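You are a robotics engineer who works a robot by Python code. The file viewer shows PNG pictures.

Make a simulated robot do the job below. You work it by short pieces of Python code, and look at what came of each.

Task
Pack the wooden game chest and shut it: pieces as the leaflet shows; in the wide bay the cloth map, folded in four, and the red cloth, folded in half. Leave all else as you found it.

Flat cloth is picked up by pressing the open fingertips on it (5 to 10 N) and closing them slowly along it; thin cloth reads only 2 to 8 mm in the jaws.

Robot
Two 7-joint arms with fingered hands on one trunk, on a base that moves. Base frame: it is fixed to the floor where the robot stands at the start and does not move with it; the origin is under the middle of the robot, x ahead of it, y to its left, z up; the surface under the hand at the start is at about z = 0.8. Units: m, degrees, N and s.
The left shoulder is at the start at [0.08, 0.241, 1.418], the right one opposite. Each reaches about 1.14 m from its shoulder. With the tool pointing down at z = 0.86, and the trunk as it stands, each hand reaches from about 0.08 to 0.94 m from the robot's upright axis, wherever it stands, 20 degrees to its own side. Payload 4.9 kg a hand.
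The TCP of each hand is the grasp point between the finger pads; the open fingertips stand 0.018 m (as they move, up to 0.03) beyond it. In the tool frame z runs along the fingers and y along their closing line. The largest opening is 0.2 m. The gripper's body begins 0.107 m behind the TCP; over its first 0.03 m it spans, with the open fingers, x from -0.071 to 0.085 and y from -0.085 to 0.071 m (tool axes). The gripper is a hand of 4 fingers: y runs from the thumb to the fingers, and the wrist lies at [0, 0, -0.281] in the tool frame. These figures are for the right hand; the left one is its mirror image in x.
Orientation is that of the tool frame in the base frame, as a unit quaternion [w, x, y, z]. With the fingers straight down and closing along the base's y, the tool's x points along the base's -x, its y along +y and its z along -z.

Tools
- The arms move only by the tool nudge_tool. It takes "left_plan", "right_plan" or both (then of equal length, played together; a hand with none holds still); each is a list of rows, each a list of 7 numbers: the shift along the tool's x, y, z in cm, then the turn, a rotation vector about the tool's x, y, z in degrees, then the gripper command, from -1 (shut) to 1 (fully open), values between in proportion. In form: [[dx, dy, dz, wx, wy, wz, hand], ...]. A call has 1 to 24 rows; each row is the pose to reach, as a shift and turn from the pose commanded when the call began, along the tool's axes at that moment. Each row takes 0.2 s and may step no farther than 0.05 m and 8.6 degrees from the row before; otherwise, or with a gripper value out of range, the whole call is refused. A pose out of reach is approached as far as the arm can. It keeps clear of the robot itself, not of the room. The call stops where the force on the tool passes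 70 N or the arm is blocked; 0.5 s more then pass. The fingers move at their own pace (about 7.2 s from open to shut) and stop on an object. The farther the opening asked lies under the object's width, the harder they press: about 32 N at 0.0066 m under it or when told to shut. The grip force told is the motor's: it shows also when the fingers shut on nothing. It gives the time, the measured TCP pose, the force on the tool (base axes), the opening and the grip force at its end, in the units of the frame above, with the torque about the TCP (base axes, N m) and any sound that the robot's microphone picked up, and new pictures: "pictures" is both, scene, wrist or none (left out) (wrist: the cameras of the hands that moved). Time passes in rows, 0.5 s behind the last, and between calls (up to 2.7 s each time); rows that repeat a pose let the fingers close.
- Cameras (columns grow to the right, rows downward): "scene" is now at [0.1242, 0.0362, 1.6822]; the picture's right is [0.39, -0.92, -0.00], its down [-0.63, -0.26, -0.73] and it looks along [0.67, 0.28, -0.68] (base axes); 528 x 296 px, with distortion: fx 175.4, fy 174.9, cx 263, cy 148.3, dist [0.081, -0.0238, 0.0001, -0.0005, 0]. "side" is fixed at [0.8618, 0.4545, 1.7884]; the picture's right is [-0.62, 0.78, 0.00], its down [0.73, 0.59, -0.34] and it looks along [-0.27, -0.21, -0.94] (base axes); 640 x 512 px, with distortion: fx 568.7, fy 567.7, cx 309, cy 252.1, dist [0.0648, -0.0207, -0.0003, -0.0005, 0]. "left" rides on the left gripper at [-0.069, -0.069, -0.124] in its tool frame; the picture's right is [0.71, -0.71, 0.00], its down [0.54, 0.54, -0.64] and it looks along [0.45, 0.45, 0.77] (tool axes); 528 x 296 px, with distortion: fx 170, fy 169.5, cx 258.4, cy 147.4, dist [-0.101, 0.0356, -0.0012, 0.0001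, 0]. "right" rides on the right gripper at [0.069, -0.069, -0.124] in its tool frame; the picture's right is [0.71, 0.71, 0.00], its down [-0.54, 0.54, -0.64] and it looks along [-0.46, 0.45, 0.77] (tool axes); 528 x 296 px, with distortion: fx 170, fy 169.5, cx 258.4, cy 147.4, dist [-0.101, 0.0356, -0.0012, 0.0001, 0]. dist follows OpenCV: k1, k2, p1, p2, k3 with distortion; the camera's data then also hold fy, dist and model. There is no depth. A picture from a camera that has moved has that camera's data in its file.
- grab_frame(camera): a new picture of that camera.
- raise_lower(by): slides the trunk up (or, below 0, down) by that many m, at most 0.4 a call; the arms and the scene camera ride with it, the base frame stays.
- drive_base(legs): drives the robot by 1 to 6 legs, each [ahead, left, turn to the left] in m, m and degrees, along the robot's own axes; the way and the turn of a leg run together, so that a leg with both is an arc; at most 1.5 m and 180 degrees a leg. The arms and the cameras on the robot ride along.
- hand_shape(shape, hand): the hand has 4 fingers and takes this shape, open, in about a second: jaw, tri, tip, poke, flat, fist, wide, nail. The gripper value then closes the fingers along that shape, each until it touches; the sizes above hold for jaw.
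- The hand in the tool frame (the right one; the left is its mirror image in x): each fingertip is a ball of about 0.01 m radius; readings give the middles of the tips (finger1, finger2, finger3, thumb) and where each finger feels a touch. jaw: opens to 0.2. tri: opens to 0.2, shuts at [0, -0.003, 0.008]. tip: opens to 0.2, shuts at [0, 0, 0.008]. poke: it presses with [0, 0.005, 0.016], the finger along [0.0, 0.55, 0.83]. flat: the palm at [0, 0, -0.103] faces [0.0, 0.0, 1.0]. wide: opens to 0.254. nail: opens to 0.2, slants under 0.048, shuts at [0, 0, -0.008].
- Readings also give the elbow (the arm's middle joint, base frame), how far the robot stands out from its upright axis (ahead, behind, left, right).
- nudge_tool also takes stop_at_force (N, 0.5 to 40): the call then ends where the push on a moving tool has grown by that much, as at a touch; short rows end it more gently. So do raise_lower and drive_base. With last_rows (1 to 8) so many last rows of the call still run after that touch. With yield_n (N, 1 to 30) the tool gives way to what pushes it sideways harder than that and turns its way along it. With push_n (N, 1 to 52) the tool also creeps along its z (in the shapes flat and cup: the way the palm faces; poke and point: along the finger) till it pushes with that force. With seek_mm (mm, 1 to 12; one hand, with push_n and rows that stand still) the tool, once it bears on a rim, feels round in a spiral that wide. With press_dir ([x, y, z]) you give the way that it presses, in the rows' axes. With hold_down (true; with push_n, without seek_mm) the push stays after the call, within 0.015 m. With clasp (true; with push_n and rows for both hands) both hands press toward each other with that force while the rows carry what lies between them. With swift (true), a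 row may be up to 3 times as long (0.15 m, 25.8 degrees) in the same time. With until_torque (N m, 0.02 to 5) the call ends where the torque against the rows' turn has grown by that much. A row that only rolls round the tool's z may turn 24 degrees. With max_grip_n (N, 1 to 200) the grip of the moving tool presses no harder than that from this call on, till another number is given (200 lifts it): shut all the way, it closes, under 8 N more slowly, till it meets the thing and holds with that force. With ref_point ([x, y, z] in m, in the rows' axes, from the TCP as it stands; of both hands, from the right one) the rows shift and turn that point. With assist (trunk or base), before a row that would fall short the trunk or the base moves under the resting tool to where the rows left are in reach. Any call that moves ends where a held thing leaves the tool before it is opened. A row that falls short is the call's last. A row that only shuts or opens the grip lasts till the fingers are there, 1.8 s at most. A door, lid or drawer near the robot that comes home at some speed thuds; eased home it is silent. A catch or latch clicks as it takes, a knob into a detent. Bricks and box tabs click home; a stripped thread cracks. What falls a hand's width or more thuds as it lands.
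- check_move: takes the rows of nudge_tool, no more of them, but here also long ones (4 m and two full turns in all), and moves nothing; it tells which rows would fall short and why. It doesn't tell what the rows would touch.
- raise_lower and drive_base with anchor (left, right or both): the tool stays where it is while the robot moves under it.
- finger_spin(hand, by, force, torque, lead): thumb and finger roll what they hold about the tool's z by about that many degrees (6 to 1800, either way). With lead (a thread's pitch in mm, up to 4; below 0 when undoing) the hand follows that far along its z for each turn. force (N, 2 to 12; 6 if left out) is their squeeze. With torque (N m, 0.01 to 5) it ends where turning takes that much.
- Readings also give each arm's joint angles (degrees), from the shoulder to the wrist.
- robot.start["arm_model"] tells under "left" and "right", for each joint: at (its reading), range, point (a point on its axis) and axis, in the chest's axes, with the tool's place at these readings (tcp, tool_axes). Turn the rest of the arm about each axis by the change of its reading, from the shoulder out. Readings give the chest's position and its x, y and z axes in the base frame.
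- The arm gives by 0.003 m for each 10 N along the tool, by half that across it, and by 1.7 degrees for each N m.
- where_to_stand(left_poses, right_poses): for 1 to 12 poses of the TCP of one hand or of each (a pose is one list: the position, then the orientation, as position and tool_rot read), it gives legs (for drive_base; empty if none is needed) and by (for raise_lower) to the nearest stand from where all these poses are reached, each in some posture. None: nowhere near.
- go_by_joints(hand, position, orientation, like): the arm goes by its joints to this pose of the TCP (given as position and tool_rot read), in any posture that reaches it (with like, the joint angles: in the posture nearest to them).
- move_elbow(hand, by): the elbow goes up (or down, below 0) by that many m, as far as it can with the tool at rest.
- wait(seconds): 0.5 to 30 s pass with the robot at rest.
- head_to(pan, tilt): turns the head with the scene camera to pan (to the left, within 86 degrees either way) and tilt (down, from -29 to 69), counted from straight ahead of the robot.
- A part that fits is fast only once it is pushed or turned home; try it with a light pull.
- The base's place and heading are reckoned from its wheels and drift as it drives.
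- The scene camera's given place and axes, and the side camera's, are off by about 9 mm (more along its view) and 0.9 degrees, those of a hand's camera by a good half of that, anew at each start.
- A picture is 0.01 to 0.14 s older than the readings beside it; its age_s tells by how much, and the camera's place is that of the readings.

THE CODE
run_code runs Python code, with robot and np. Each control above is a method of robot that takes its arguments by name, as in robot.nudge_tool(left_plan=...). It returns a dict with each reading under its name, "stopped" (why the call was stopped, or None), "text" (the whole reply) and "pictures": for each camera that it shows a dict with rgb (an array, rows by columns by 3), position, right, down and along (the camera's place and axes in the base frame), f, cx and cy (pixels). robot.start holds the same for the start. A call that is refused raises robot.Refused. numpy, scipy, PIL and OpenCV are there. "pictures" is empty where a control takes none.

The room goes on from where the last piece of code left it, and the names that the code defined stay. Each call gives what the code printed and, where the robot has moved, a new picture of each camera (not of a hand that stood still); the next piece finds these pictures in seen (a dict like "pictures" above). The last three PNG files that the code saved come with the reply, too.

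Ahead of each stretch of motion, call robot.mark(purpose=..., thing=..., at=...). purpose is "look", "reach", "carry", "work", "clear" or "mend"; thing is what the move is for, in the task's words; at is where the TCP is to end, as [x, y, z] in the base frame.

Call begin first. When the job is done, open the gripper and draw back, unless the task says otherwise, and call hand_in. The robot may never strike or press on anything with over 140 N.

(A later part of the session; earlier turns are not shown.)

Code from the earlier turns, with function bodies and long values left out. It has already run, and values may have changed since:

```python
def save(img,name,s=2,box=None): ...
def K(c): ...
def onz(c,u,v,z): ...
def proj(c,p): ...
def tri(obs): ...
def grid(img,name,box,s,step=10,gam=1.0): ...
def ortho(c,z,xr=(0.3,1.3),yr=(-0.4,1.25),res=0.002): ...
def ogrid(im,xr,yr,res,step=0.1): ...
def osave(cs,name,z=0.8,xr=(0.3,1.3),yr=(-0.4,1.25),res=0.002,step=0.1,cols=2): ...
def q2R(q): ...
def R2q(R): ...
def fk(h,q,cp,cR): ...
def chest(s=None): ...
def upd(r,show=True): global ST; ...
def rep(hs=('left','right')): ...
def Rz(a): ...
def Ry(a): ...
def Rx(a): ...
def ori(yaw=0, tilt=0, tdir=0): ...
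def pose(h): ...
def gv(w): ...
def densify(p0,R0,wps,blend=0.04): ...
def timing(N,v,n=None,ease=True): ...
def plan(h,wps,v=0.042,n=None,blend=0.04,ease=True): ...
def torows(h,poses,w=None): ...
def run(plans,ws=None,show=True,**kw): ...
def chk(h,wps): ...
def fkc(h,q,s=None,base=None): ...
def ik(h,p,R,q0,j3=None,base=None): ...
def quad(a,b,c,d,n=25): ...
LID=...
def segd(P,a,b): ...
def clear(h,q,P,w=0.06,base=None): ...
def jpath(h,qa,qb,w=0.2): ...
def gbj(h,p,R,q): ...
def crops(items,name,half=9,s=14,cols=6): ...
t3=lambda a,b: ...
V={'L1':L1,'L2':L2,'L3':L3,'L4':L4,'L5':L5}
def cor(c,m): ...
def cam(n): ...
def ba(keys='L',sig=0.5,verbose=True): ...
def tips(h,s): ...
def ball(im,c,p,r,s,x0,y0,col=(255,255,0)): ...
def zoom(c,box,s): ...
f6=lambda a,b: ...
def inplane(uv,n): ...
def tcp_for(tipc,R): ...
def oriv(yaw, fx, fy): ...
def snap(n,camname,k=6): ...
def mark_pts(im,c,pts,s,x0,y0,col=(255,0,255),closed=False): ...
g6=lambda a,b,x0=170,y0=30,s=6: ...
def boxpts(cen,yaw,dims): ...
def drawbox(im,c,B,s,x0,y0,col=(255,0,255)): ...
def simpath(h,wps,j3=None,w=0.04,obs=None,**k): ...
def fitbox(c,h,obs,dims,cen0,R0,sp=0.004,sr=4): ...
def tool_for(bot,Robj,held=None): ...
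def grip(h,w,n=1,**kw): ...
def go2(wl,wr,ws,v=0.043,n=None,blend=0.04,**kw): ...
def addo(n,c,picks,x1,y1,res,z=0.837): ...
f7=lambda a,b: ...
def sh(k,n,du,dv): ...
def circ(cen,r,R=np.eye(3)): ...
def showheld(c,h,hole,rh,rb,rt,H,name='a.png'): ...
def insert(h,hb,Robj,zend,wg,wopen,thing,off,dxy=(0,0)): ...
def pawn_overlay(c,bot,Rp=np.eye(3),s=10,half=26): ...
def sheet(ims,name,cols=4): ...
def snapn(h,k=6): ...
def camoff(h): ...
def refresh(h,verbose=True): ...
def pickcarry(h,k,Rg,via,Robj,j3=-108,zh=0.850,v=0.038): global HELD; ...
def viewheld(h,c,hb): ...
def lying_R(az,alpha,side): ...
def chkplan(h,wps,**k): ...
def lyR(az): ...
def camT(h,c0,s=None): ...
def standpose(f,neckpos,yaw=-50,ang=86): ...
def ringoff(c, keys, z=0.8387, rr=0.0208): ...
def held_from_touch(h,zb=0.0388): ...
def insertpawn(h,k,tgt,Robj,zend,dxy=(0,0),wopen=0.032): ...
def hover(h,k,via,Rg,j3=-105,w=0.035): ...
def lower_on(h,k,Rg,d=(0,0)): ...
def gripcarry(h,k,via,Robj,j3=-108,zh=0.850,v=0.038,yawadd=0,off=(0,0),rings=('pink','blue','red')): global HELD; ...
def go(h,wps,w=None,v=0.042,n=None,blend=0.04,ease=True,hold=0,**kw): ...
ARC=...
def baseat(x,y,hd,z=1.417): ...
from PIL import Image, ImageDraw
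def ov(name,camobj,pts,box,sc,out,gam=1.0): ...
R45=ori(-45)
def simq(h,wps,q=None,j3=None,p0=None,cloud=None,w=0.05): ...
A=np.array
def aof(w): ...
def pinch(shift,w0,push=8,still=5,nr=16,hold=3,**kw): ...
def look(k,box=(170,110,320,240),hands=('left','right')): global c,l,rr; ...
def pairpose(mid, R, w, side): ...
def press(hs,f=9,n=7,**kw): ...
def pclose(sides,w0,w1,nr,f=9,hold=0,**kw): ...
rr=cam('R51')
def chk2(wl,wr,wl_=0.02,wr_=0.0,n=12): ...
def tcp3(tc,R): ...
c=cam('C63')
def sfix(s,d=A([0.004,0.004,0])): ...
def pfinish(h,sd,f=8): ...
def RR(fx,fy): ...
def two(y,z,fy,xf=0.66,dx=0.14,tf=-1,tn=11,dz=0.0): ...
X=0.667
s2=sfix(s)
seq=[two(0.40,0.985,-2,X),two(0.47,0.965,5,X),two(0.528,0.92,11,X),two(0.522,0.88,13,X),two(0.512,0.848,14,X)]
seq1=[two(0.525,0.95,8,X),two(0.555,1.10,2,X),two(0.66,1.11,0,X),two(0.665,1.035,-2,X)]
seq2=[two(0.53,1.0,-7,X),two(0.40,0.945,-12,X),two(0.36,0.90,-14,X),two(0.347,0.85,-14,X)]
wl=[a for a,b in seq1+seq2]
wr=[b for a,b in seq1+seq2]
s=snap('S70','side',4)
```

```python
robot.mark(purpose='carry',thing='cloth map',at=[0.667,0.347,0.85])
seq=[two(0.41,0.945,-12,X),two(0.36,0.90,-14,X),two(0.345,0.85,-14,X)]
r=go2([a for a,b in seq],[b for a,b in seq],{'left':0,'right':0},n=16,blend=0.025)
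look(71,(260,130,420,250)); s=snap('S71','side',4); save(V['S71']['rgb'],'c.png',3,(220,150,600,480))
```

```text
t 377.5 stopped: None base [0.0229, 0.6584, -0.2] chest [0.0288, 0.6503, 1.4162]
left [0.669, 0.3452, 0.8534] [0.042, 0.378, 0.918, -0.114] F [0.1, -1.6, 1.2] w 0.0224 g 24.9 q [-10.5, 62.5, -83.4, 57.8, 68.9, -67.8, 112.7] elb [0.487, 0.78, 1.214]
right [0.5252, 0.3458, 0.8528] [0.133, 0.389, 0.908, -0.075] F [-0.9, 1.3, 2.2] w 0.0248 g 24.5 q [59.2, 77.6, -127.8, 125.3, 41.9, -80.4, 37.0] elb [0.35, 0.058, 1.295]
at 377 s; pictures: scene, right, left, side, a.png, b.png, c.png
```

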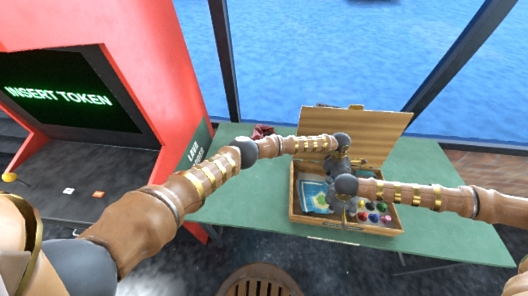

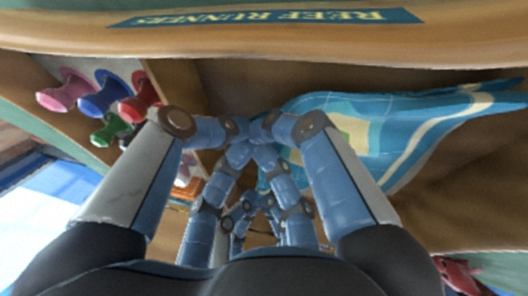

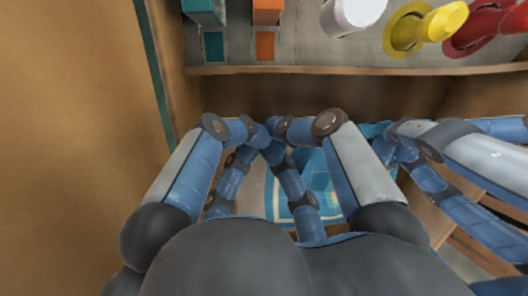

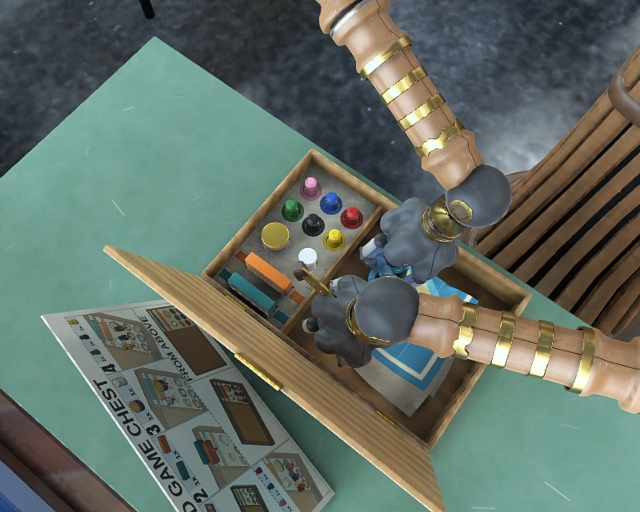

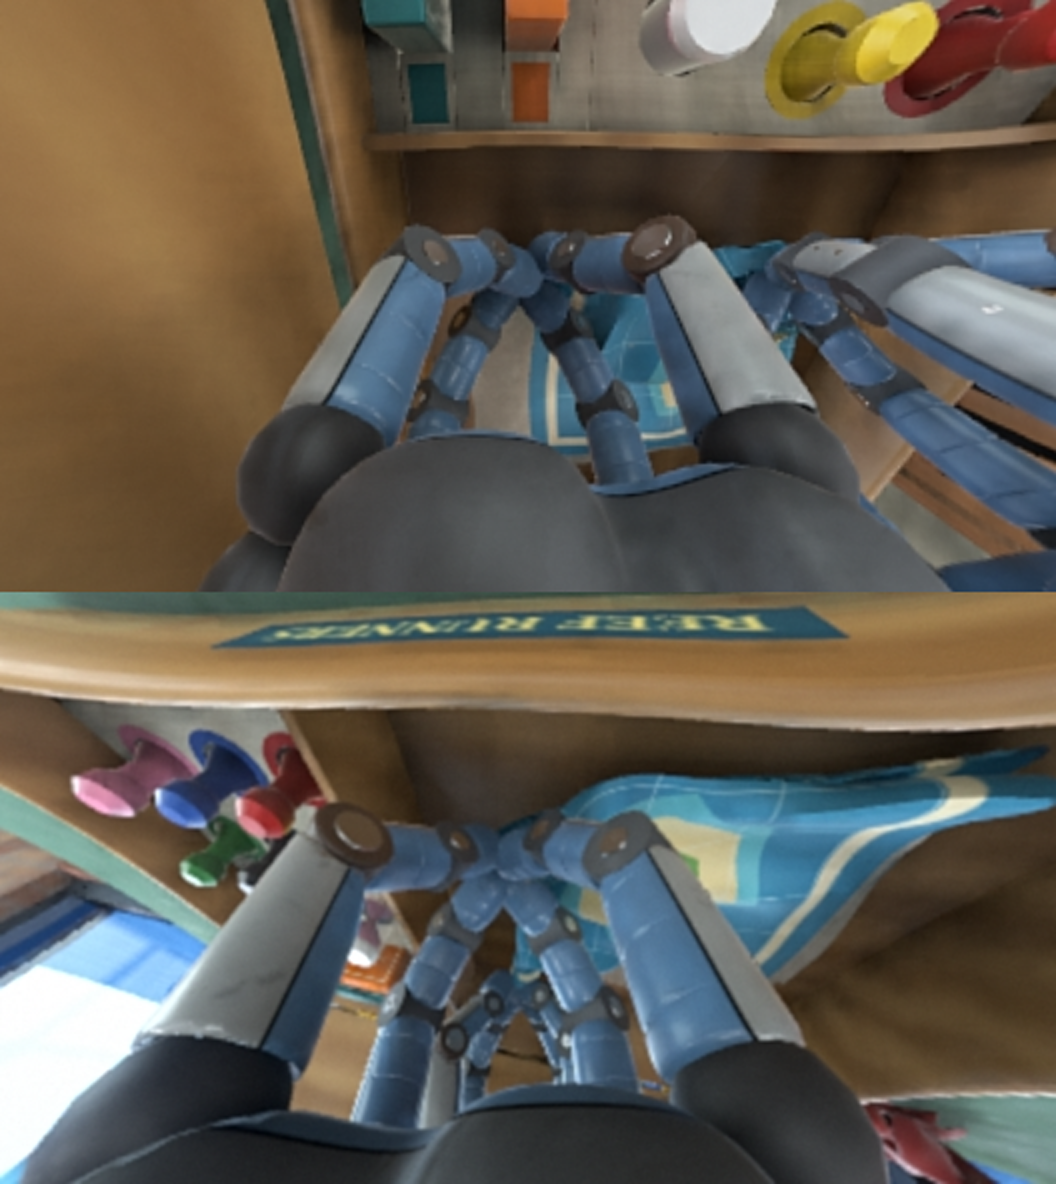

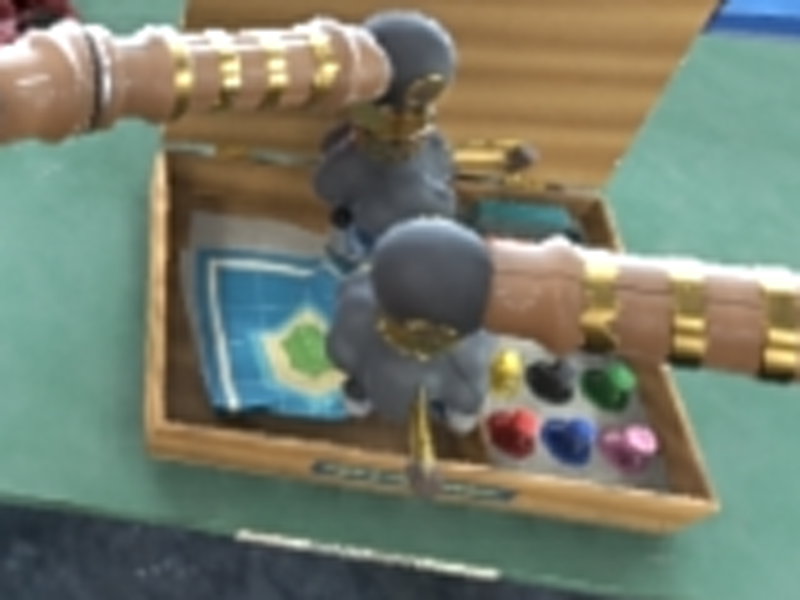

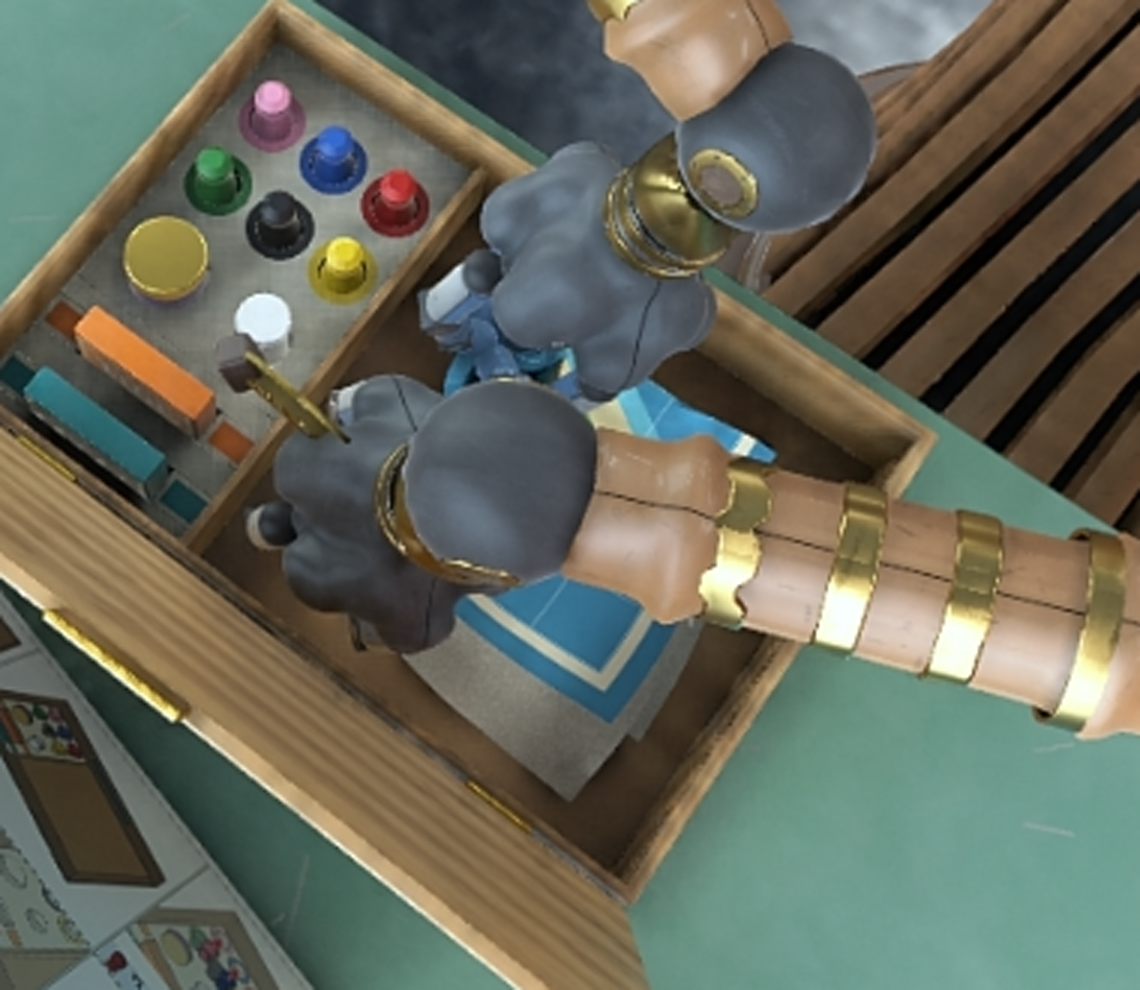

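```python
robot.mark(purpose='clear',thing='cloth map',at=[0.66,0.36,0.96])
pl,Rl=pose('left'); pr,Rr=pose('right')
def rel(p,R,dx=0):
    return [(p+A([0,0,-0.004]),R,0),(p+A([0,0,-0.006]),R,0)]+[(p+A([0,0,-0.006]),R,0)]*3+[(p+A([dx*k,0.02*k,0.11*k]),R,0) for k in (0.05,0.2,0.42,0.66,0.87,1.0)]
wsq=[0.026,0.034,0.042,0.05,0.055,0.058,0.06,0.06,0.06,0.06,0.06]
r=run({'left':rel(pl,Rl,-0.005),'right':rel(pr,Rr,-0.02)},{'left':wsq,'right':wsq})
look(72,(260,130,420,250)); s=snap('S72','side',4); save(V['S72']['rgb'],'c.png',3,(220,150,600,480))
```

```text
t 380.9 stopped: None base [0.0229, 0.6584, -0.2] chest [0.0288, 0.6508, 1.4161]
left [0.664, 0.3663, 0.9635] [0.042, 0.377, 0.918, -0.116] F [0.8, -3.6, -0.3] w 0.0595 g 0.0 q [-3.6, 68.5, -83.1, 72.5, 71.6, -76.1, 119.8] elb [0.517, 0.826, 1.257]
right [0.5054, 0.3666, 0.9635] [0.134, 0.389, 0.908, -0.075] F [-0.6, 0.0, 0.7] w 0.0607 g 0.1 q [59.5, 84.0, -118.0, 137.2, 52.1, -88.8, 40.3] elb [0.357, 0.049, 1.35]
at 381 s; pictures: scene, right, left, side, a.png, b.png, c.png
```

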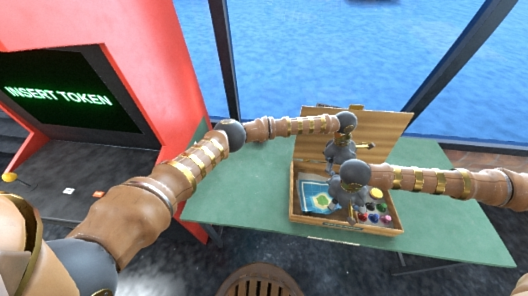

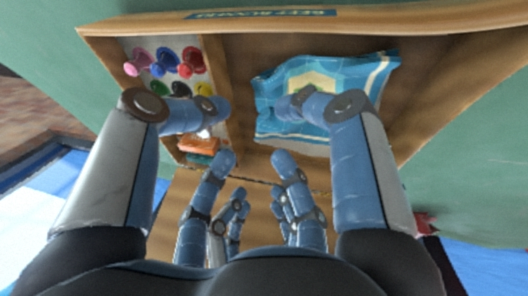

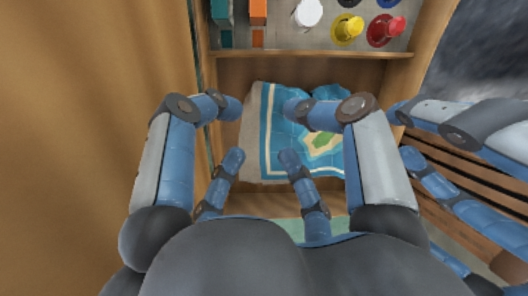

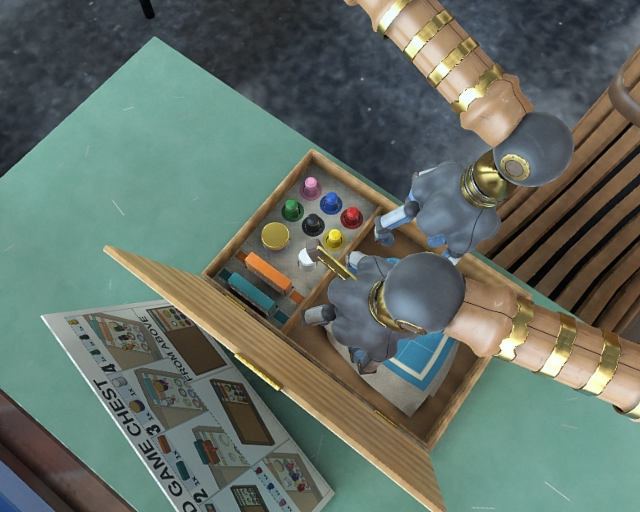

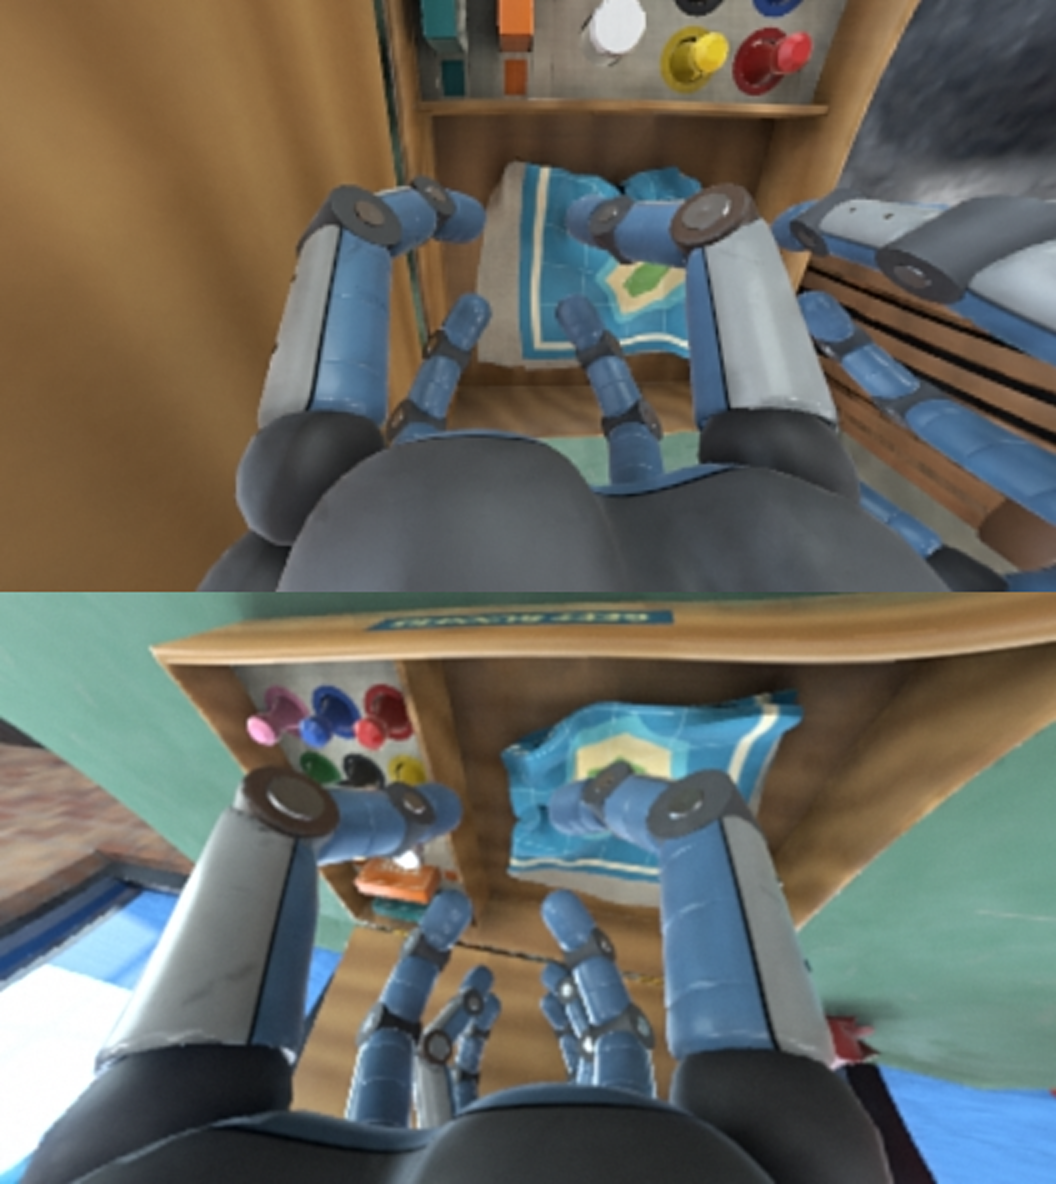

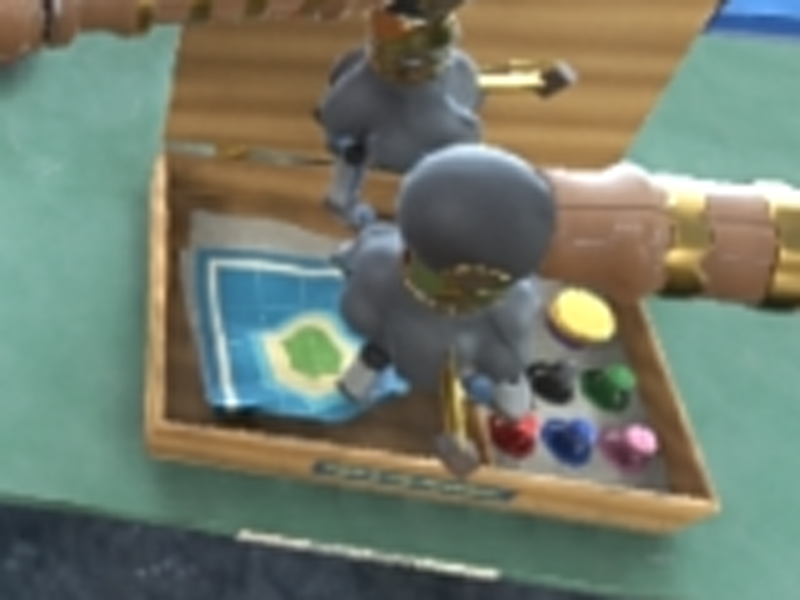

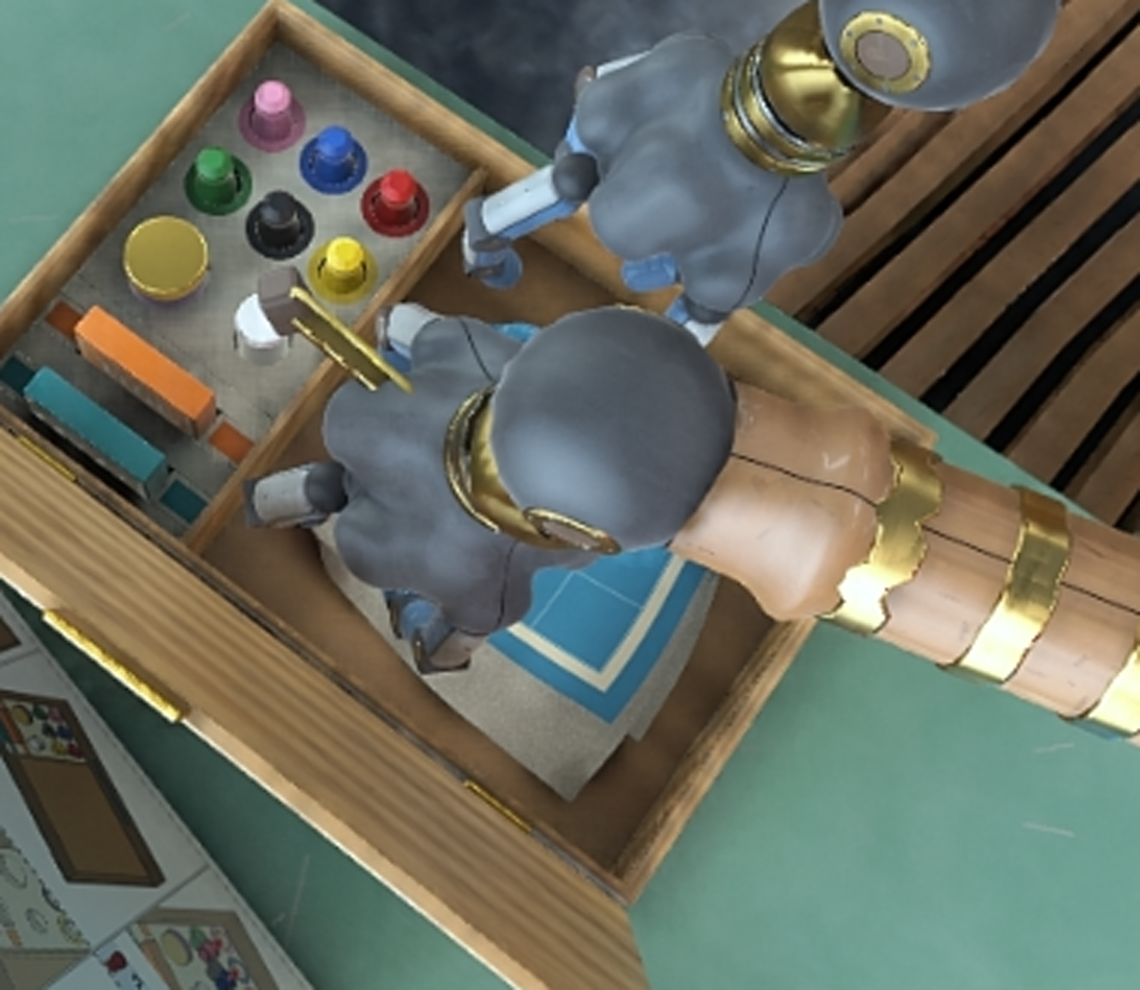

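```python
RL=oriv(-45,18,0)
wl=[(A([0.665,0.55,1.01]),oriv(-45,0,-6)),(A([0.69,0.74,1.02]),oriv(-45,3,0)),(A([0.93,0.83,0.99]),RL)]
wr=[(A([0.49,0.50,1.0]),oriv(-45,6,-5)),(A([0.50,0.64,1.0]),R45)]
simq('left',wl,cloud=LID,w=0.06); simq('left',wl,cloud=ARC,w=0.06)
chk2(wl,wr,0.06,0.06,16)
```

```text
[0.665 0.55  1.01 ] q [ 17.  72. -87.  94.  73. -88. 121.] elb [0.52 0.98 1.28] wr [0.66 0.58 1.29] e 0.0 {'body': 0.066, 'fing': 0.057}
[0.69 0.74 1.02] q [ 36.  75. -91. 104.  72. -91. 113.] elb [0.47 1.11 1.3 ] wr [0.67 0.75 1.3 ] e 0.0 {}
[0.93 0.83 0.99] q [ 30.  75. -90.  70.  64. -71.  88.] elb [0.5  1.07 1.3 ] wr [0.84 0.84 1.26] e 0.0 {}
[0.665 0.55  1.01 ] q [ 17.  72. -87.  94.  73. -88. 121.] elb [0.52 0.98 1.28] wr [0.66 0.58 1.29] e 0.0 {}
[0.69 0.74 1.02] q [ 36.  75. -91. 104.  72. -91. 113.] elb [0.47 1.11 1.3 ] wr [0.67 0.75 1.3 ] e 0.0 {}
[0.93 0.83 0.99] q [ 30.  75. -90.  70.  64. -71.  88.] elb [0.5  1.07 1.3 ] wr [0.84 0.84 1.26] e 0.0 {}
every row is in reach
at 381 s; pictures: scene, side
```

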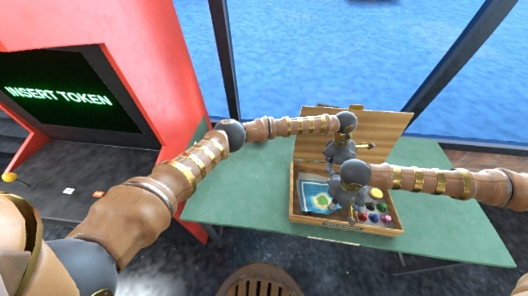

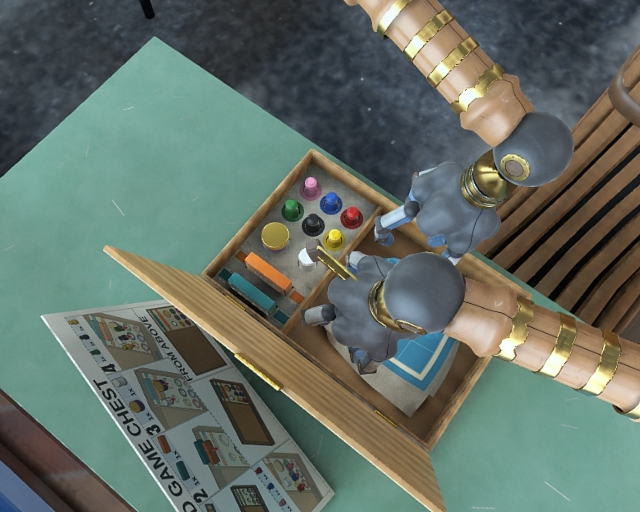

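```python
robot.mark(purpose='reach',thing='red cloth',at=[0.93,0.795,0.97])
RL=oriv(-45,16,0)
wl=[(A([0.665,0.55,1.01]),oriv(-45,0,-6)),(A([0.70,0.755,1.02]),oriv(-45,3,0)),(A([0.935,0.795,0.97]),RL)]
wr=[(A([0.49,0.50,1.0]),oriv(-45,6,-5)),(A([0.50,0.64,1.0]),R45)]
r=go2(wl,wr,{'left':0.12,'right':0.06},n=20,blend=0.05)
l=snap('L73','left',10); rr=snap('R73','right',6); c=snap('C73','scene',8); s=snap('S73','side',6)
save(V['L73']['rgb'],'a.png',4,(120,0,420,230))
save(V['S73']['rgb'],'b.png',3,(190,130,560,470))
```

```text
t 386.0 stopped: None base [0.0229, 0.6584, -0.2] chest [0.0302, 0.6539, 1.4163]
left [0.9368, 0.7937, 0.9692] [0.128, 0.381, 0.914, 0.051] F [-0.2, -1.8, 1.2] w 0.1194 g 0.0 q [23.7, 74.3, -88.7, 63.2, 64.7, -71.8, 87.3] elb [0.5151, 1.028, 1.297]
right [0.5008, 0.6401, 0.9989] [0.0, 0.384, 0.924, -0.003] F [-0.1, -0.9, 0.3] w 0.0607 g 0.0 q [31.0, 73.8, -99.7, 124.6, 71.1, -91.7, 49.7] elb [0.489, 0.226, 1.285]
at 386 s; pictures: scene, right, left, side, a.png, b.png
```

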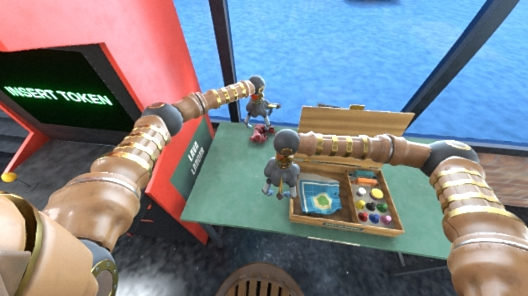

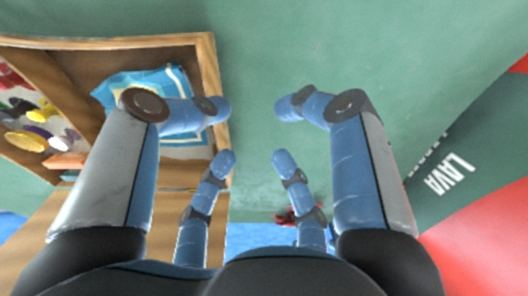

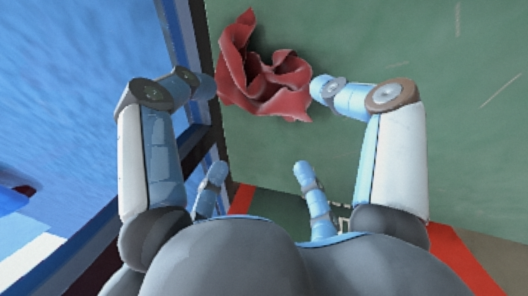

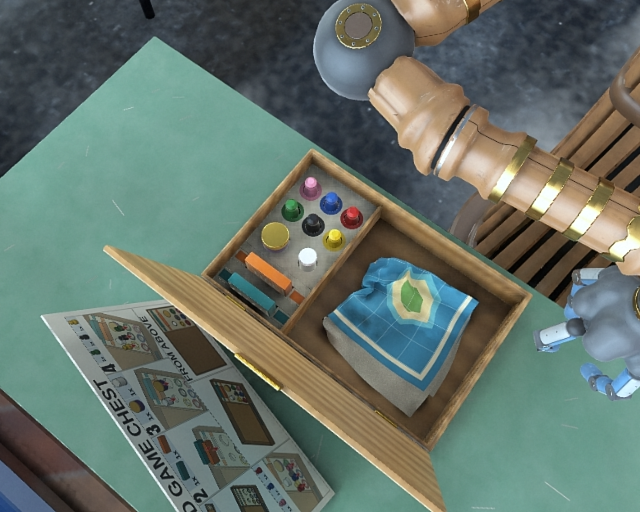

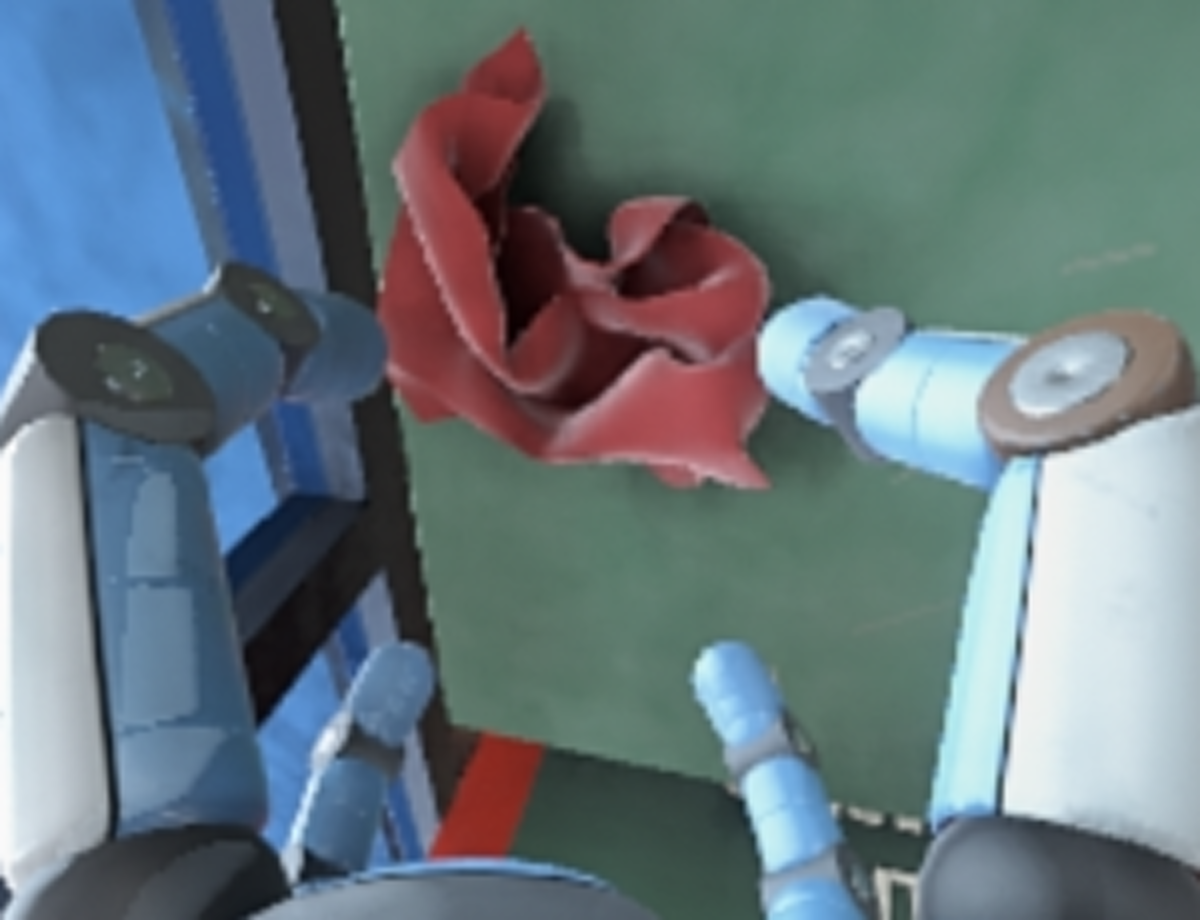

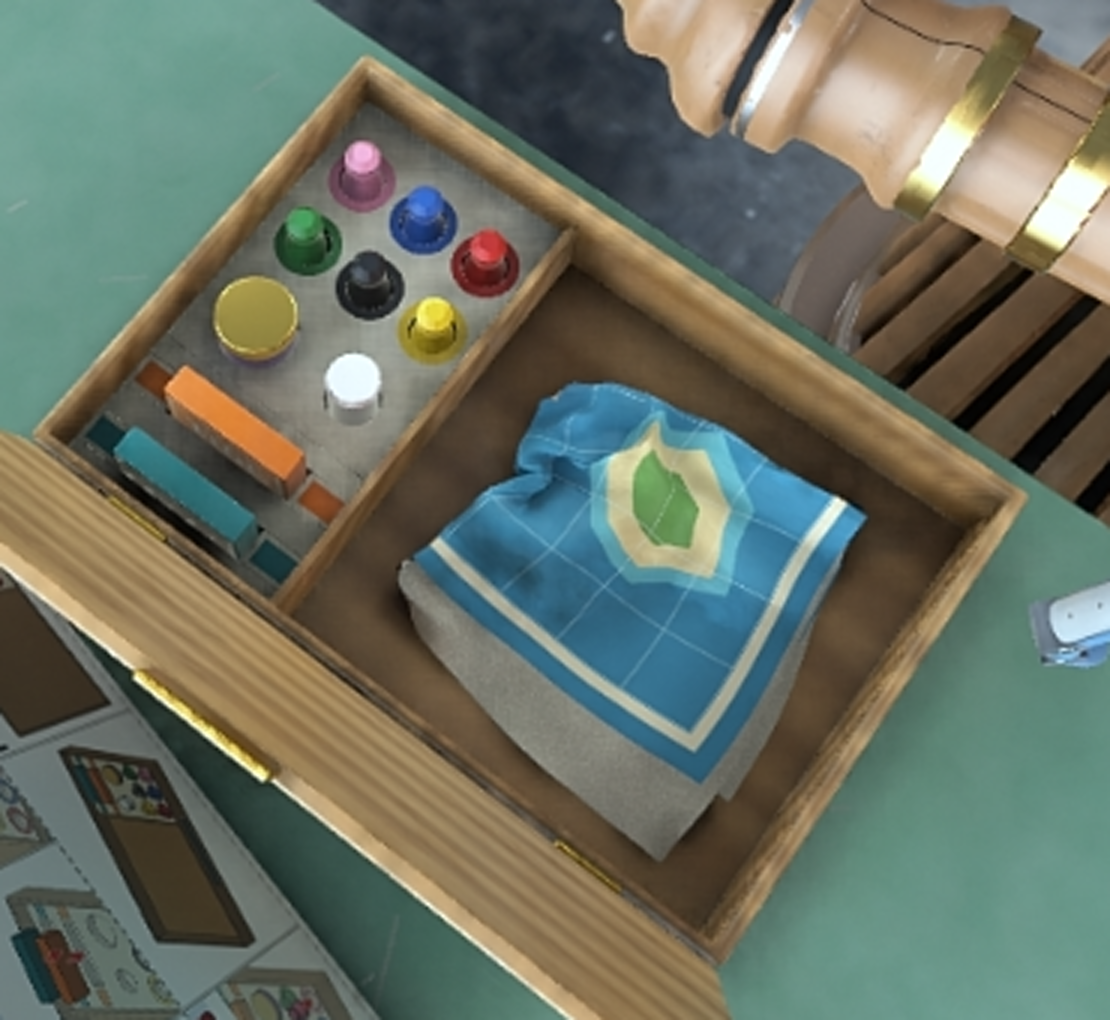

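```python
snap('L73','left',16)
grid(V['L73']['rgb'],'a.png',(205,0,325,130),8,10,0.8)
ims=[]
for nm,box in [('L55',(0,60,90,150)),('L58',(0,70,90,160)),('L60',(0,45,90,135)),('L63',(0,90,100,180)),('L66',(0,75,90,165)),('L56',(0,60,90,150))]:
    x0,y0,x1,y1=box; a=np.clip(255*(np.asarray(V[nm]['rgb'],float)/255)**0.7,0,255).astype(np.uint8)
    ims.append(np.asarray(Image.fromarray(a[y0:y1,x0:x0+90]).resize((405,405),Image.BICUBIC)))
Image.fromarray(np.vstack([np.hstack(ims[:3]),np.hstack(ims[3:])])).save('b.png')
osave([cam('L73'),cam('C73')],'o.png',0.82,(0.85,1.10),(0.65,0.92),0.0005,0.05,2)
```

```text
at 386 s; pictures: a.png, b.png, o.png
```

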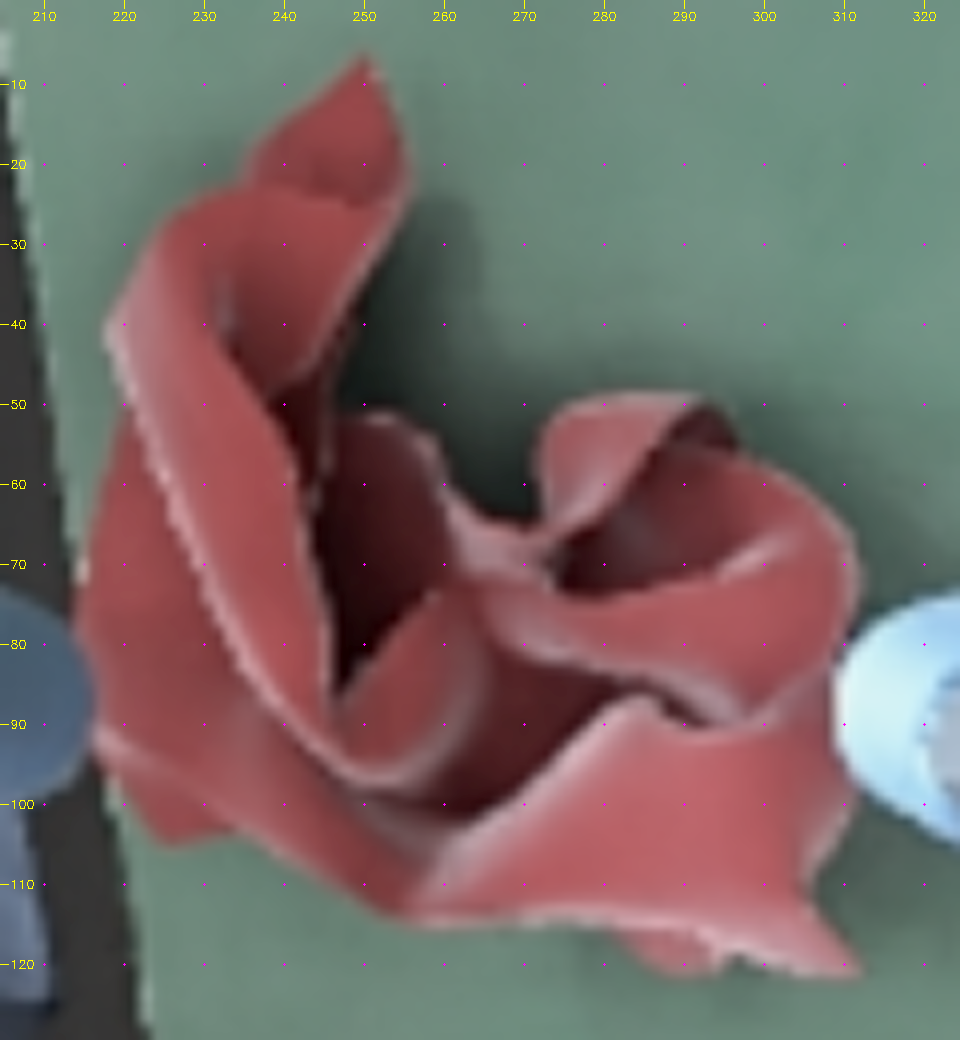

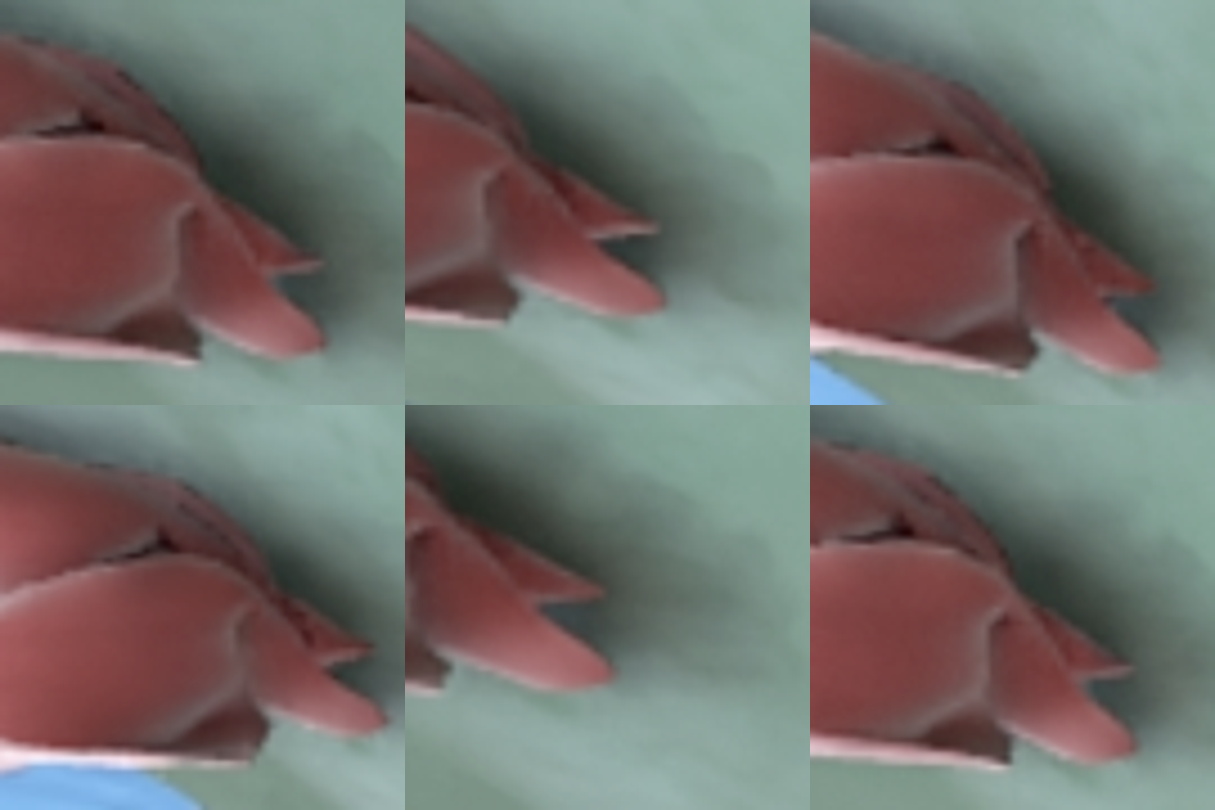

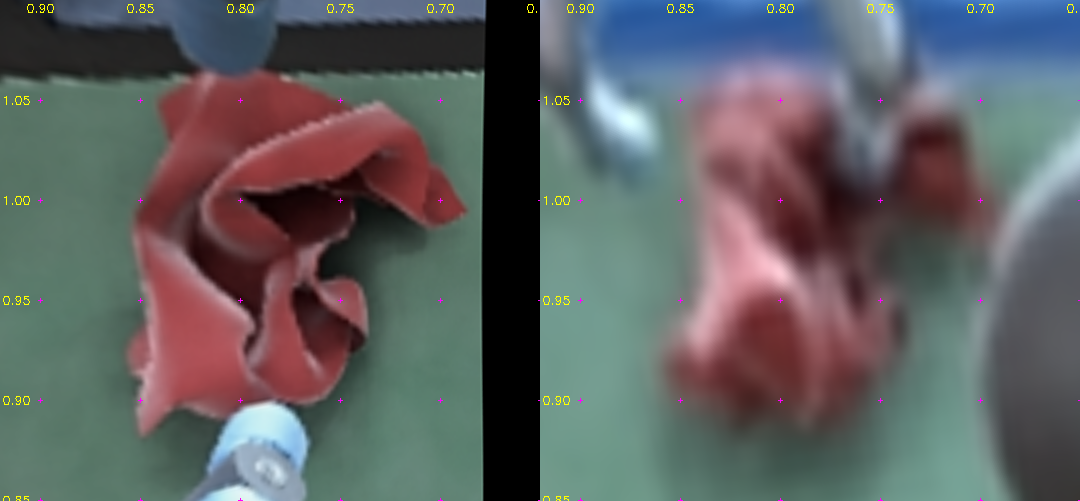

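```python
cs={k:cam(k) for k in ['L55','L58','L60','L63','L66','L73','C73','L42','R42','C42']}
sharp=[(cs['L55'],71,118.5),(cs['L58'],56,120.5),(cs['L60'],76,108.5),(cs['L63'],82.5,143),(cs['L66'],44,116.5)]
blunt=[(cs['L55'],72,136.5),(cs['L58'],57.5,136.5),(cs['L60'],77,125),(cs['L63'],85.5,160),(cs['L66'],45.5,135)]
for nm,ob in [('sharp',sharp),('blunt',blunt),('sharp+',sharp+[(cs['L73'],312,121)]),('blunt+',blunt+[(cs['L73'],312,121)])]:
    p,e=tri(ob); print(nm,p.round(4),np.round(e,1).tolist(),'inL73',np.round(np.ravel(proj(cs['L73'],p)),1))
grid(V['L42']['rgb'],'a.png',(0,100,130,200),8,10,0.8)
print([onz(cs['L73'],250,6.5,z).round(3) for z in (0.805,0.82,0.84)])
```

```text
sharp [0.8994 0.8319 0.7983] [[-0.1, -0.2], [-0.8, -0.5], [0.8, -0.1], [0.7, 0.8], [-0.8, -0.0]] inL73 [304.7 105.8]
blunt [0.9128 0.8603 0.8057] [[-0.4, -0.6], [-0.4, 0.5], [0.4, 0.2], [0.2, 0.1], [-0.0, -0.2]] inL73 [294.9 120.1]
sharp+ [0.8833 0.8292 0.811 ] [[1.8, 2.5], [-0.3, 2.5], [1.0, 2.6], [0.6, 4.3], [0.8, 2.6], [1.8, -12.2]] inL73 [313.8 108.8]
blunt+ [0.8831 0.8463 0.8239] [[1.7, -1.0], [-0.9, 0.7], [-0.1, -0.0], [-1.2, 1.6], [1.1, -1.1], [-0.3, -0.2]] inL73 [311.7 120.8]
[array([1.   , 0.686, 0.805]), array([0.995, 0.687, 0.82 ]), array([0.988, 0.687, 0.84 ])]
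at 386 s; pictures: a.png
```

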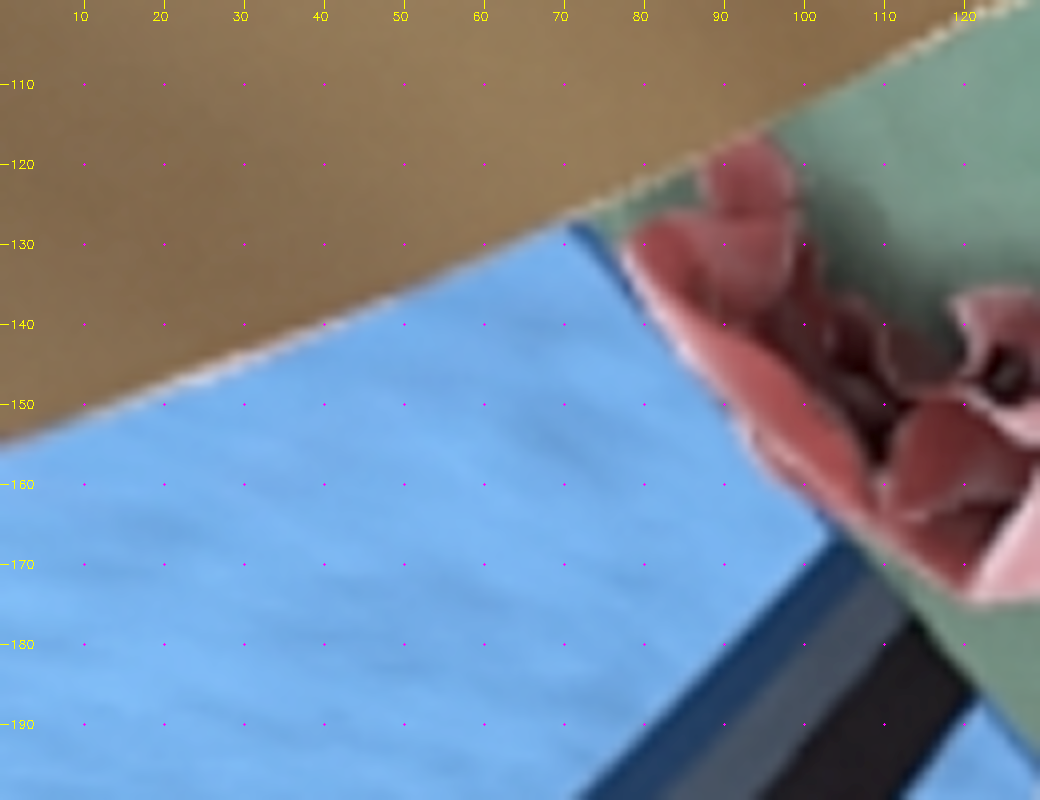

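```python
grid(V['C73']['rgb'],'a.png',(240,115,290,150),18,5,0.9)
grid(V['C42']['rgb'],'b.png',(240,115,290,150),18,5,0.9)
for fx,fy in [(15,0),(20,-8),(25,-8),(25,-15),(30,-10)]:
    Rg=oriv(-45,fx,fy); pg=tcp_for(A([1.0,0.70,0.82]),Rg)
    rows=torows('left',plan('left',[(pg+[-0.01,0.02,0.06],Rg),(pg,Rg)],n=10),0.06)
    print(fx,fy,robot.check_move(left_plan=rows)['text'].split('\n')[0])
```

```text
15 0 left hand would fall short: row 7, 8, 9, 10 (row 7: the arm is stretched; short by 0.021 m and 0.0 degrees; the last pose is in reach with the trunk moved by -0.15 m; with assist the robot looks for a place from which the rows are in reach)
20 -8 left hand would fall short: row 9, 10 (row 9: the arm is stretched; short by 0.013 m and 0.0 degrees; the last pose is in reach with the trunk moved by -0.05 m; with assist the robot looks for a place from which the rows are in reach)
25 -8 every row is in reach
25 -15 every row is in reach
30 -10 every row is in reach
at 386 s; pictures: scene, side, a.png, b.png
```

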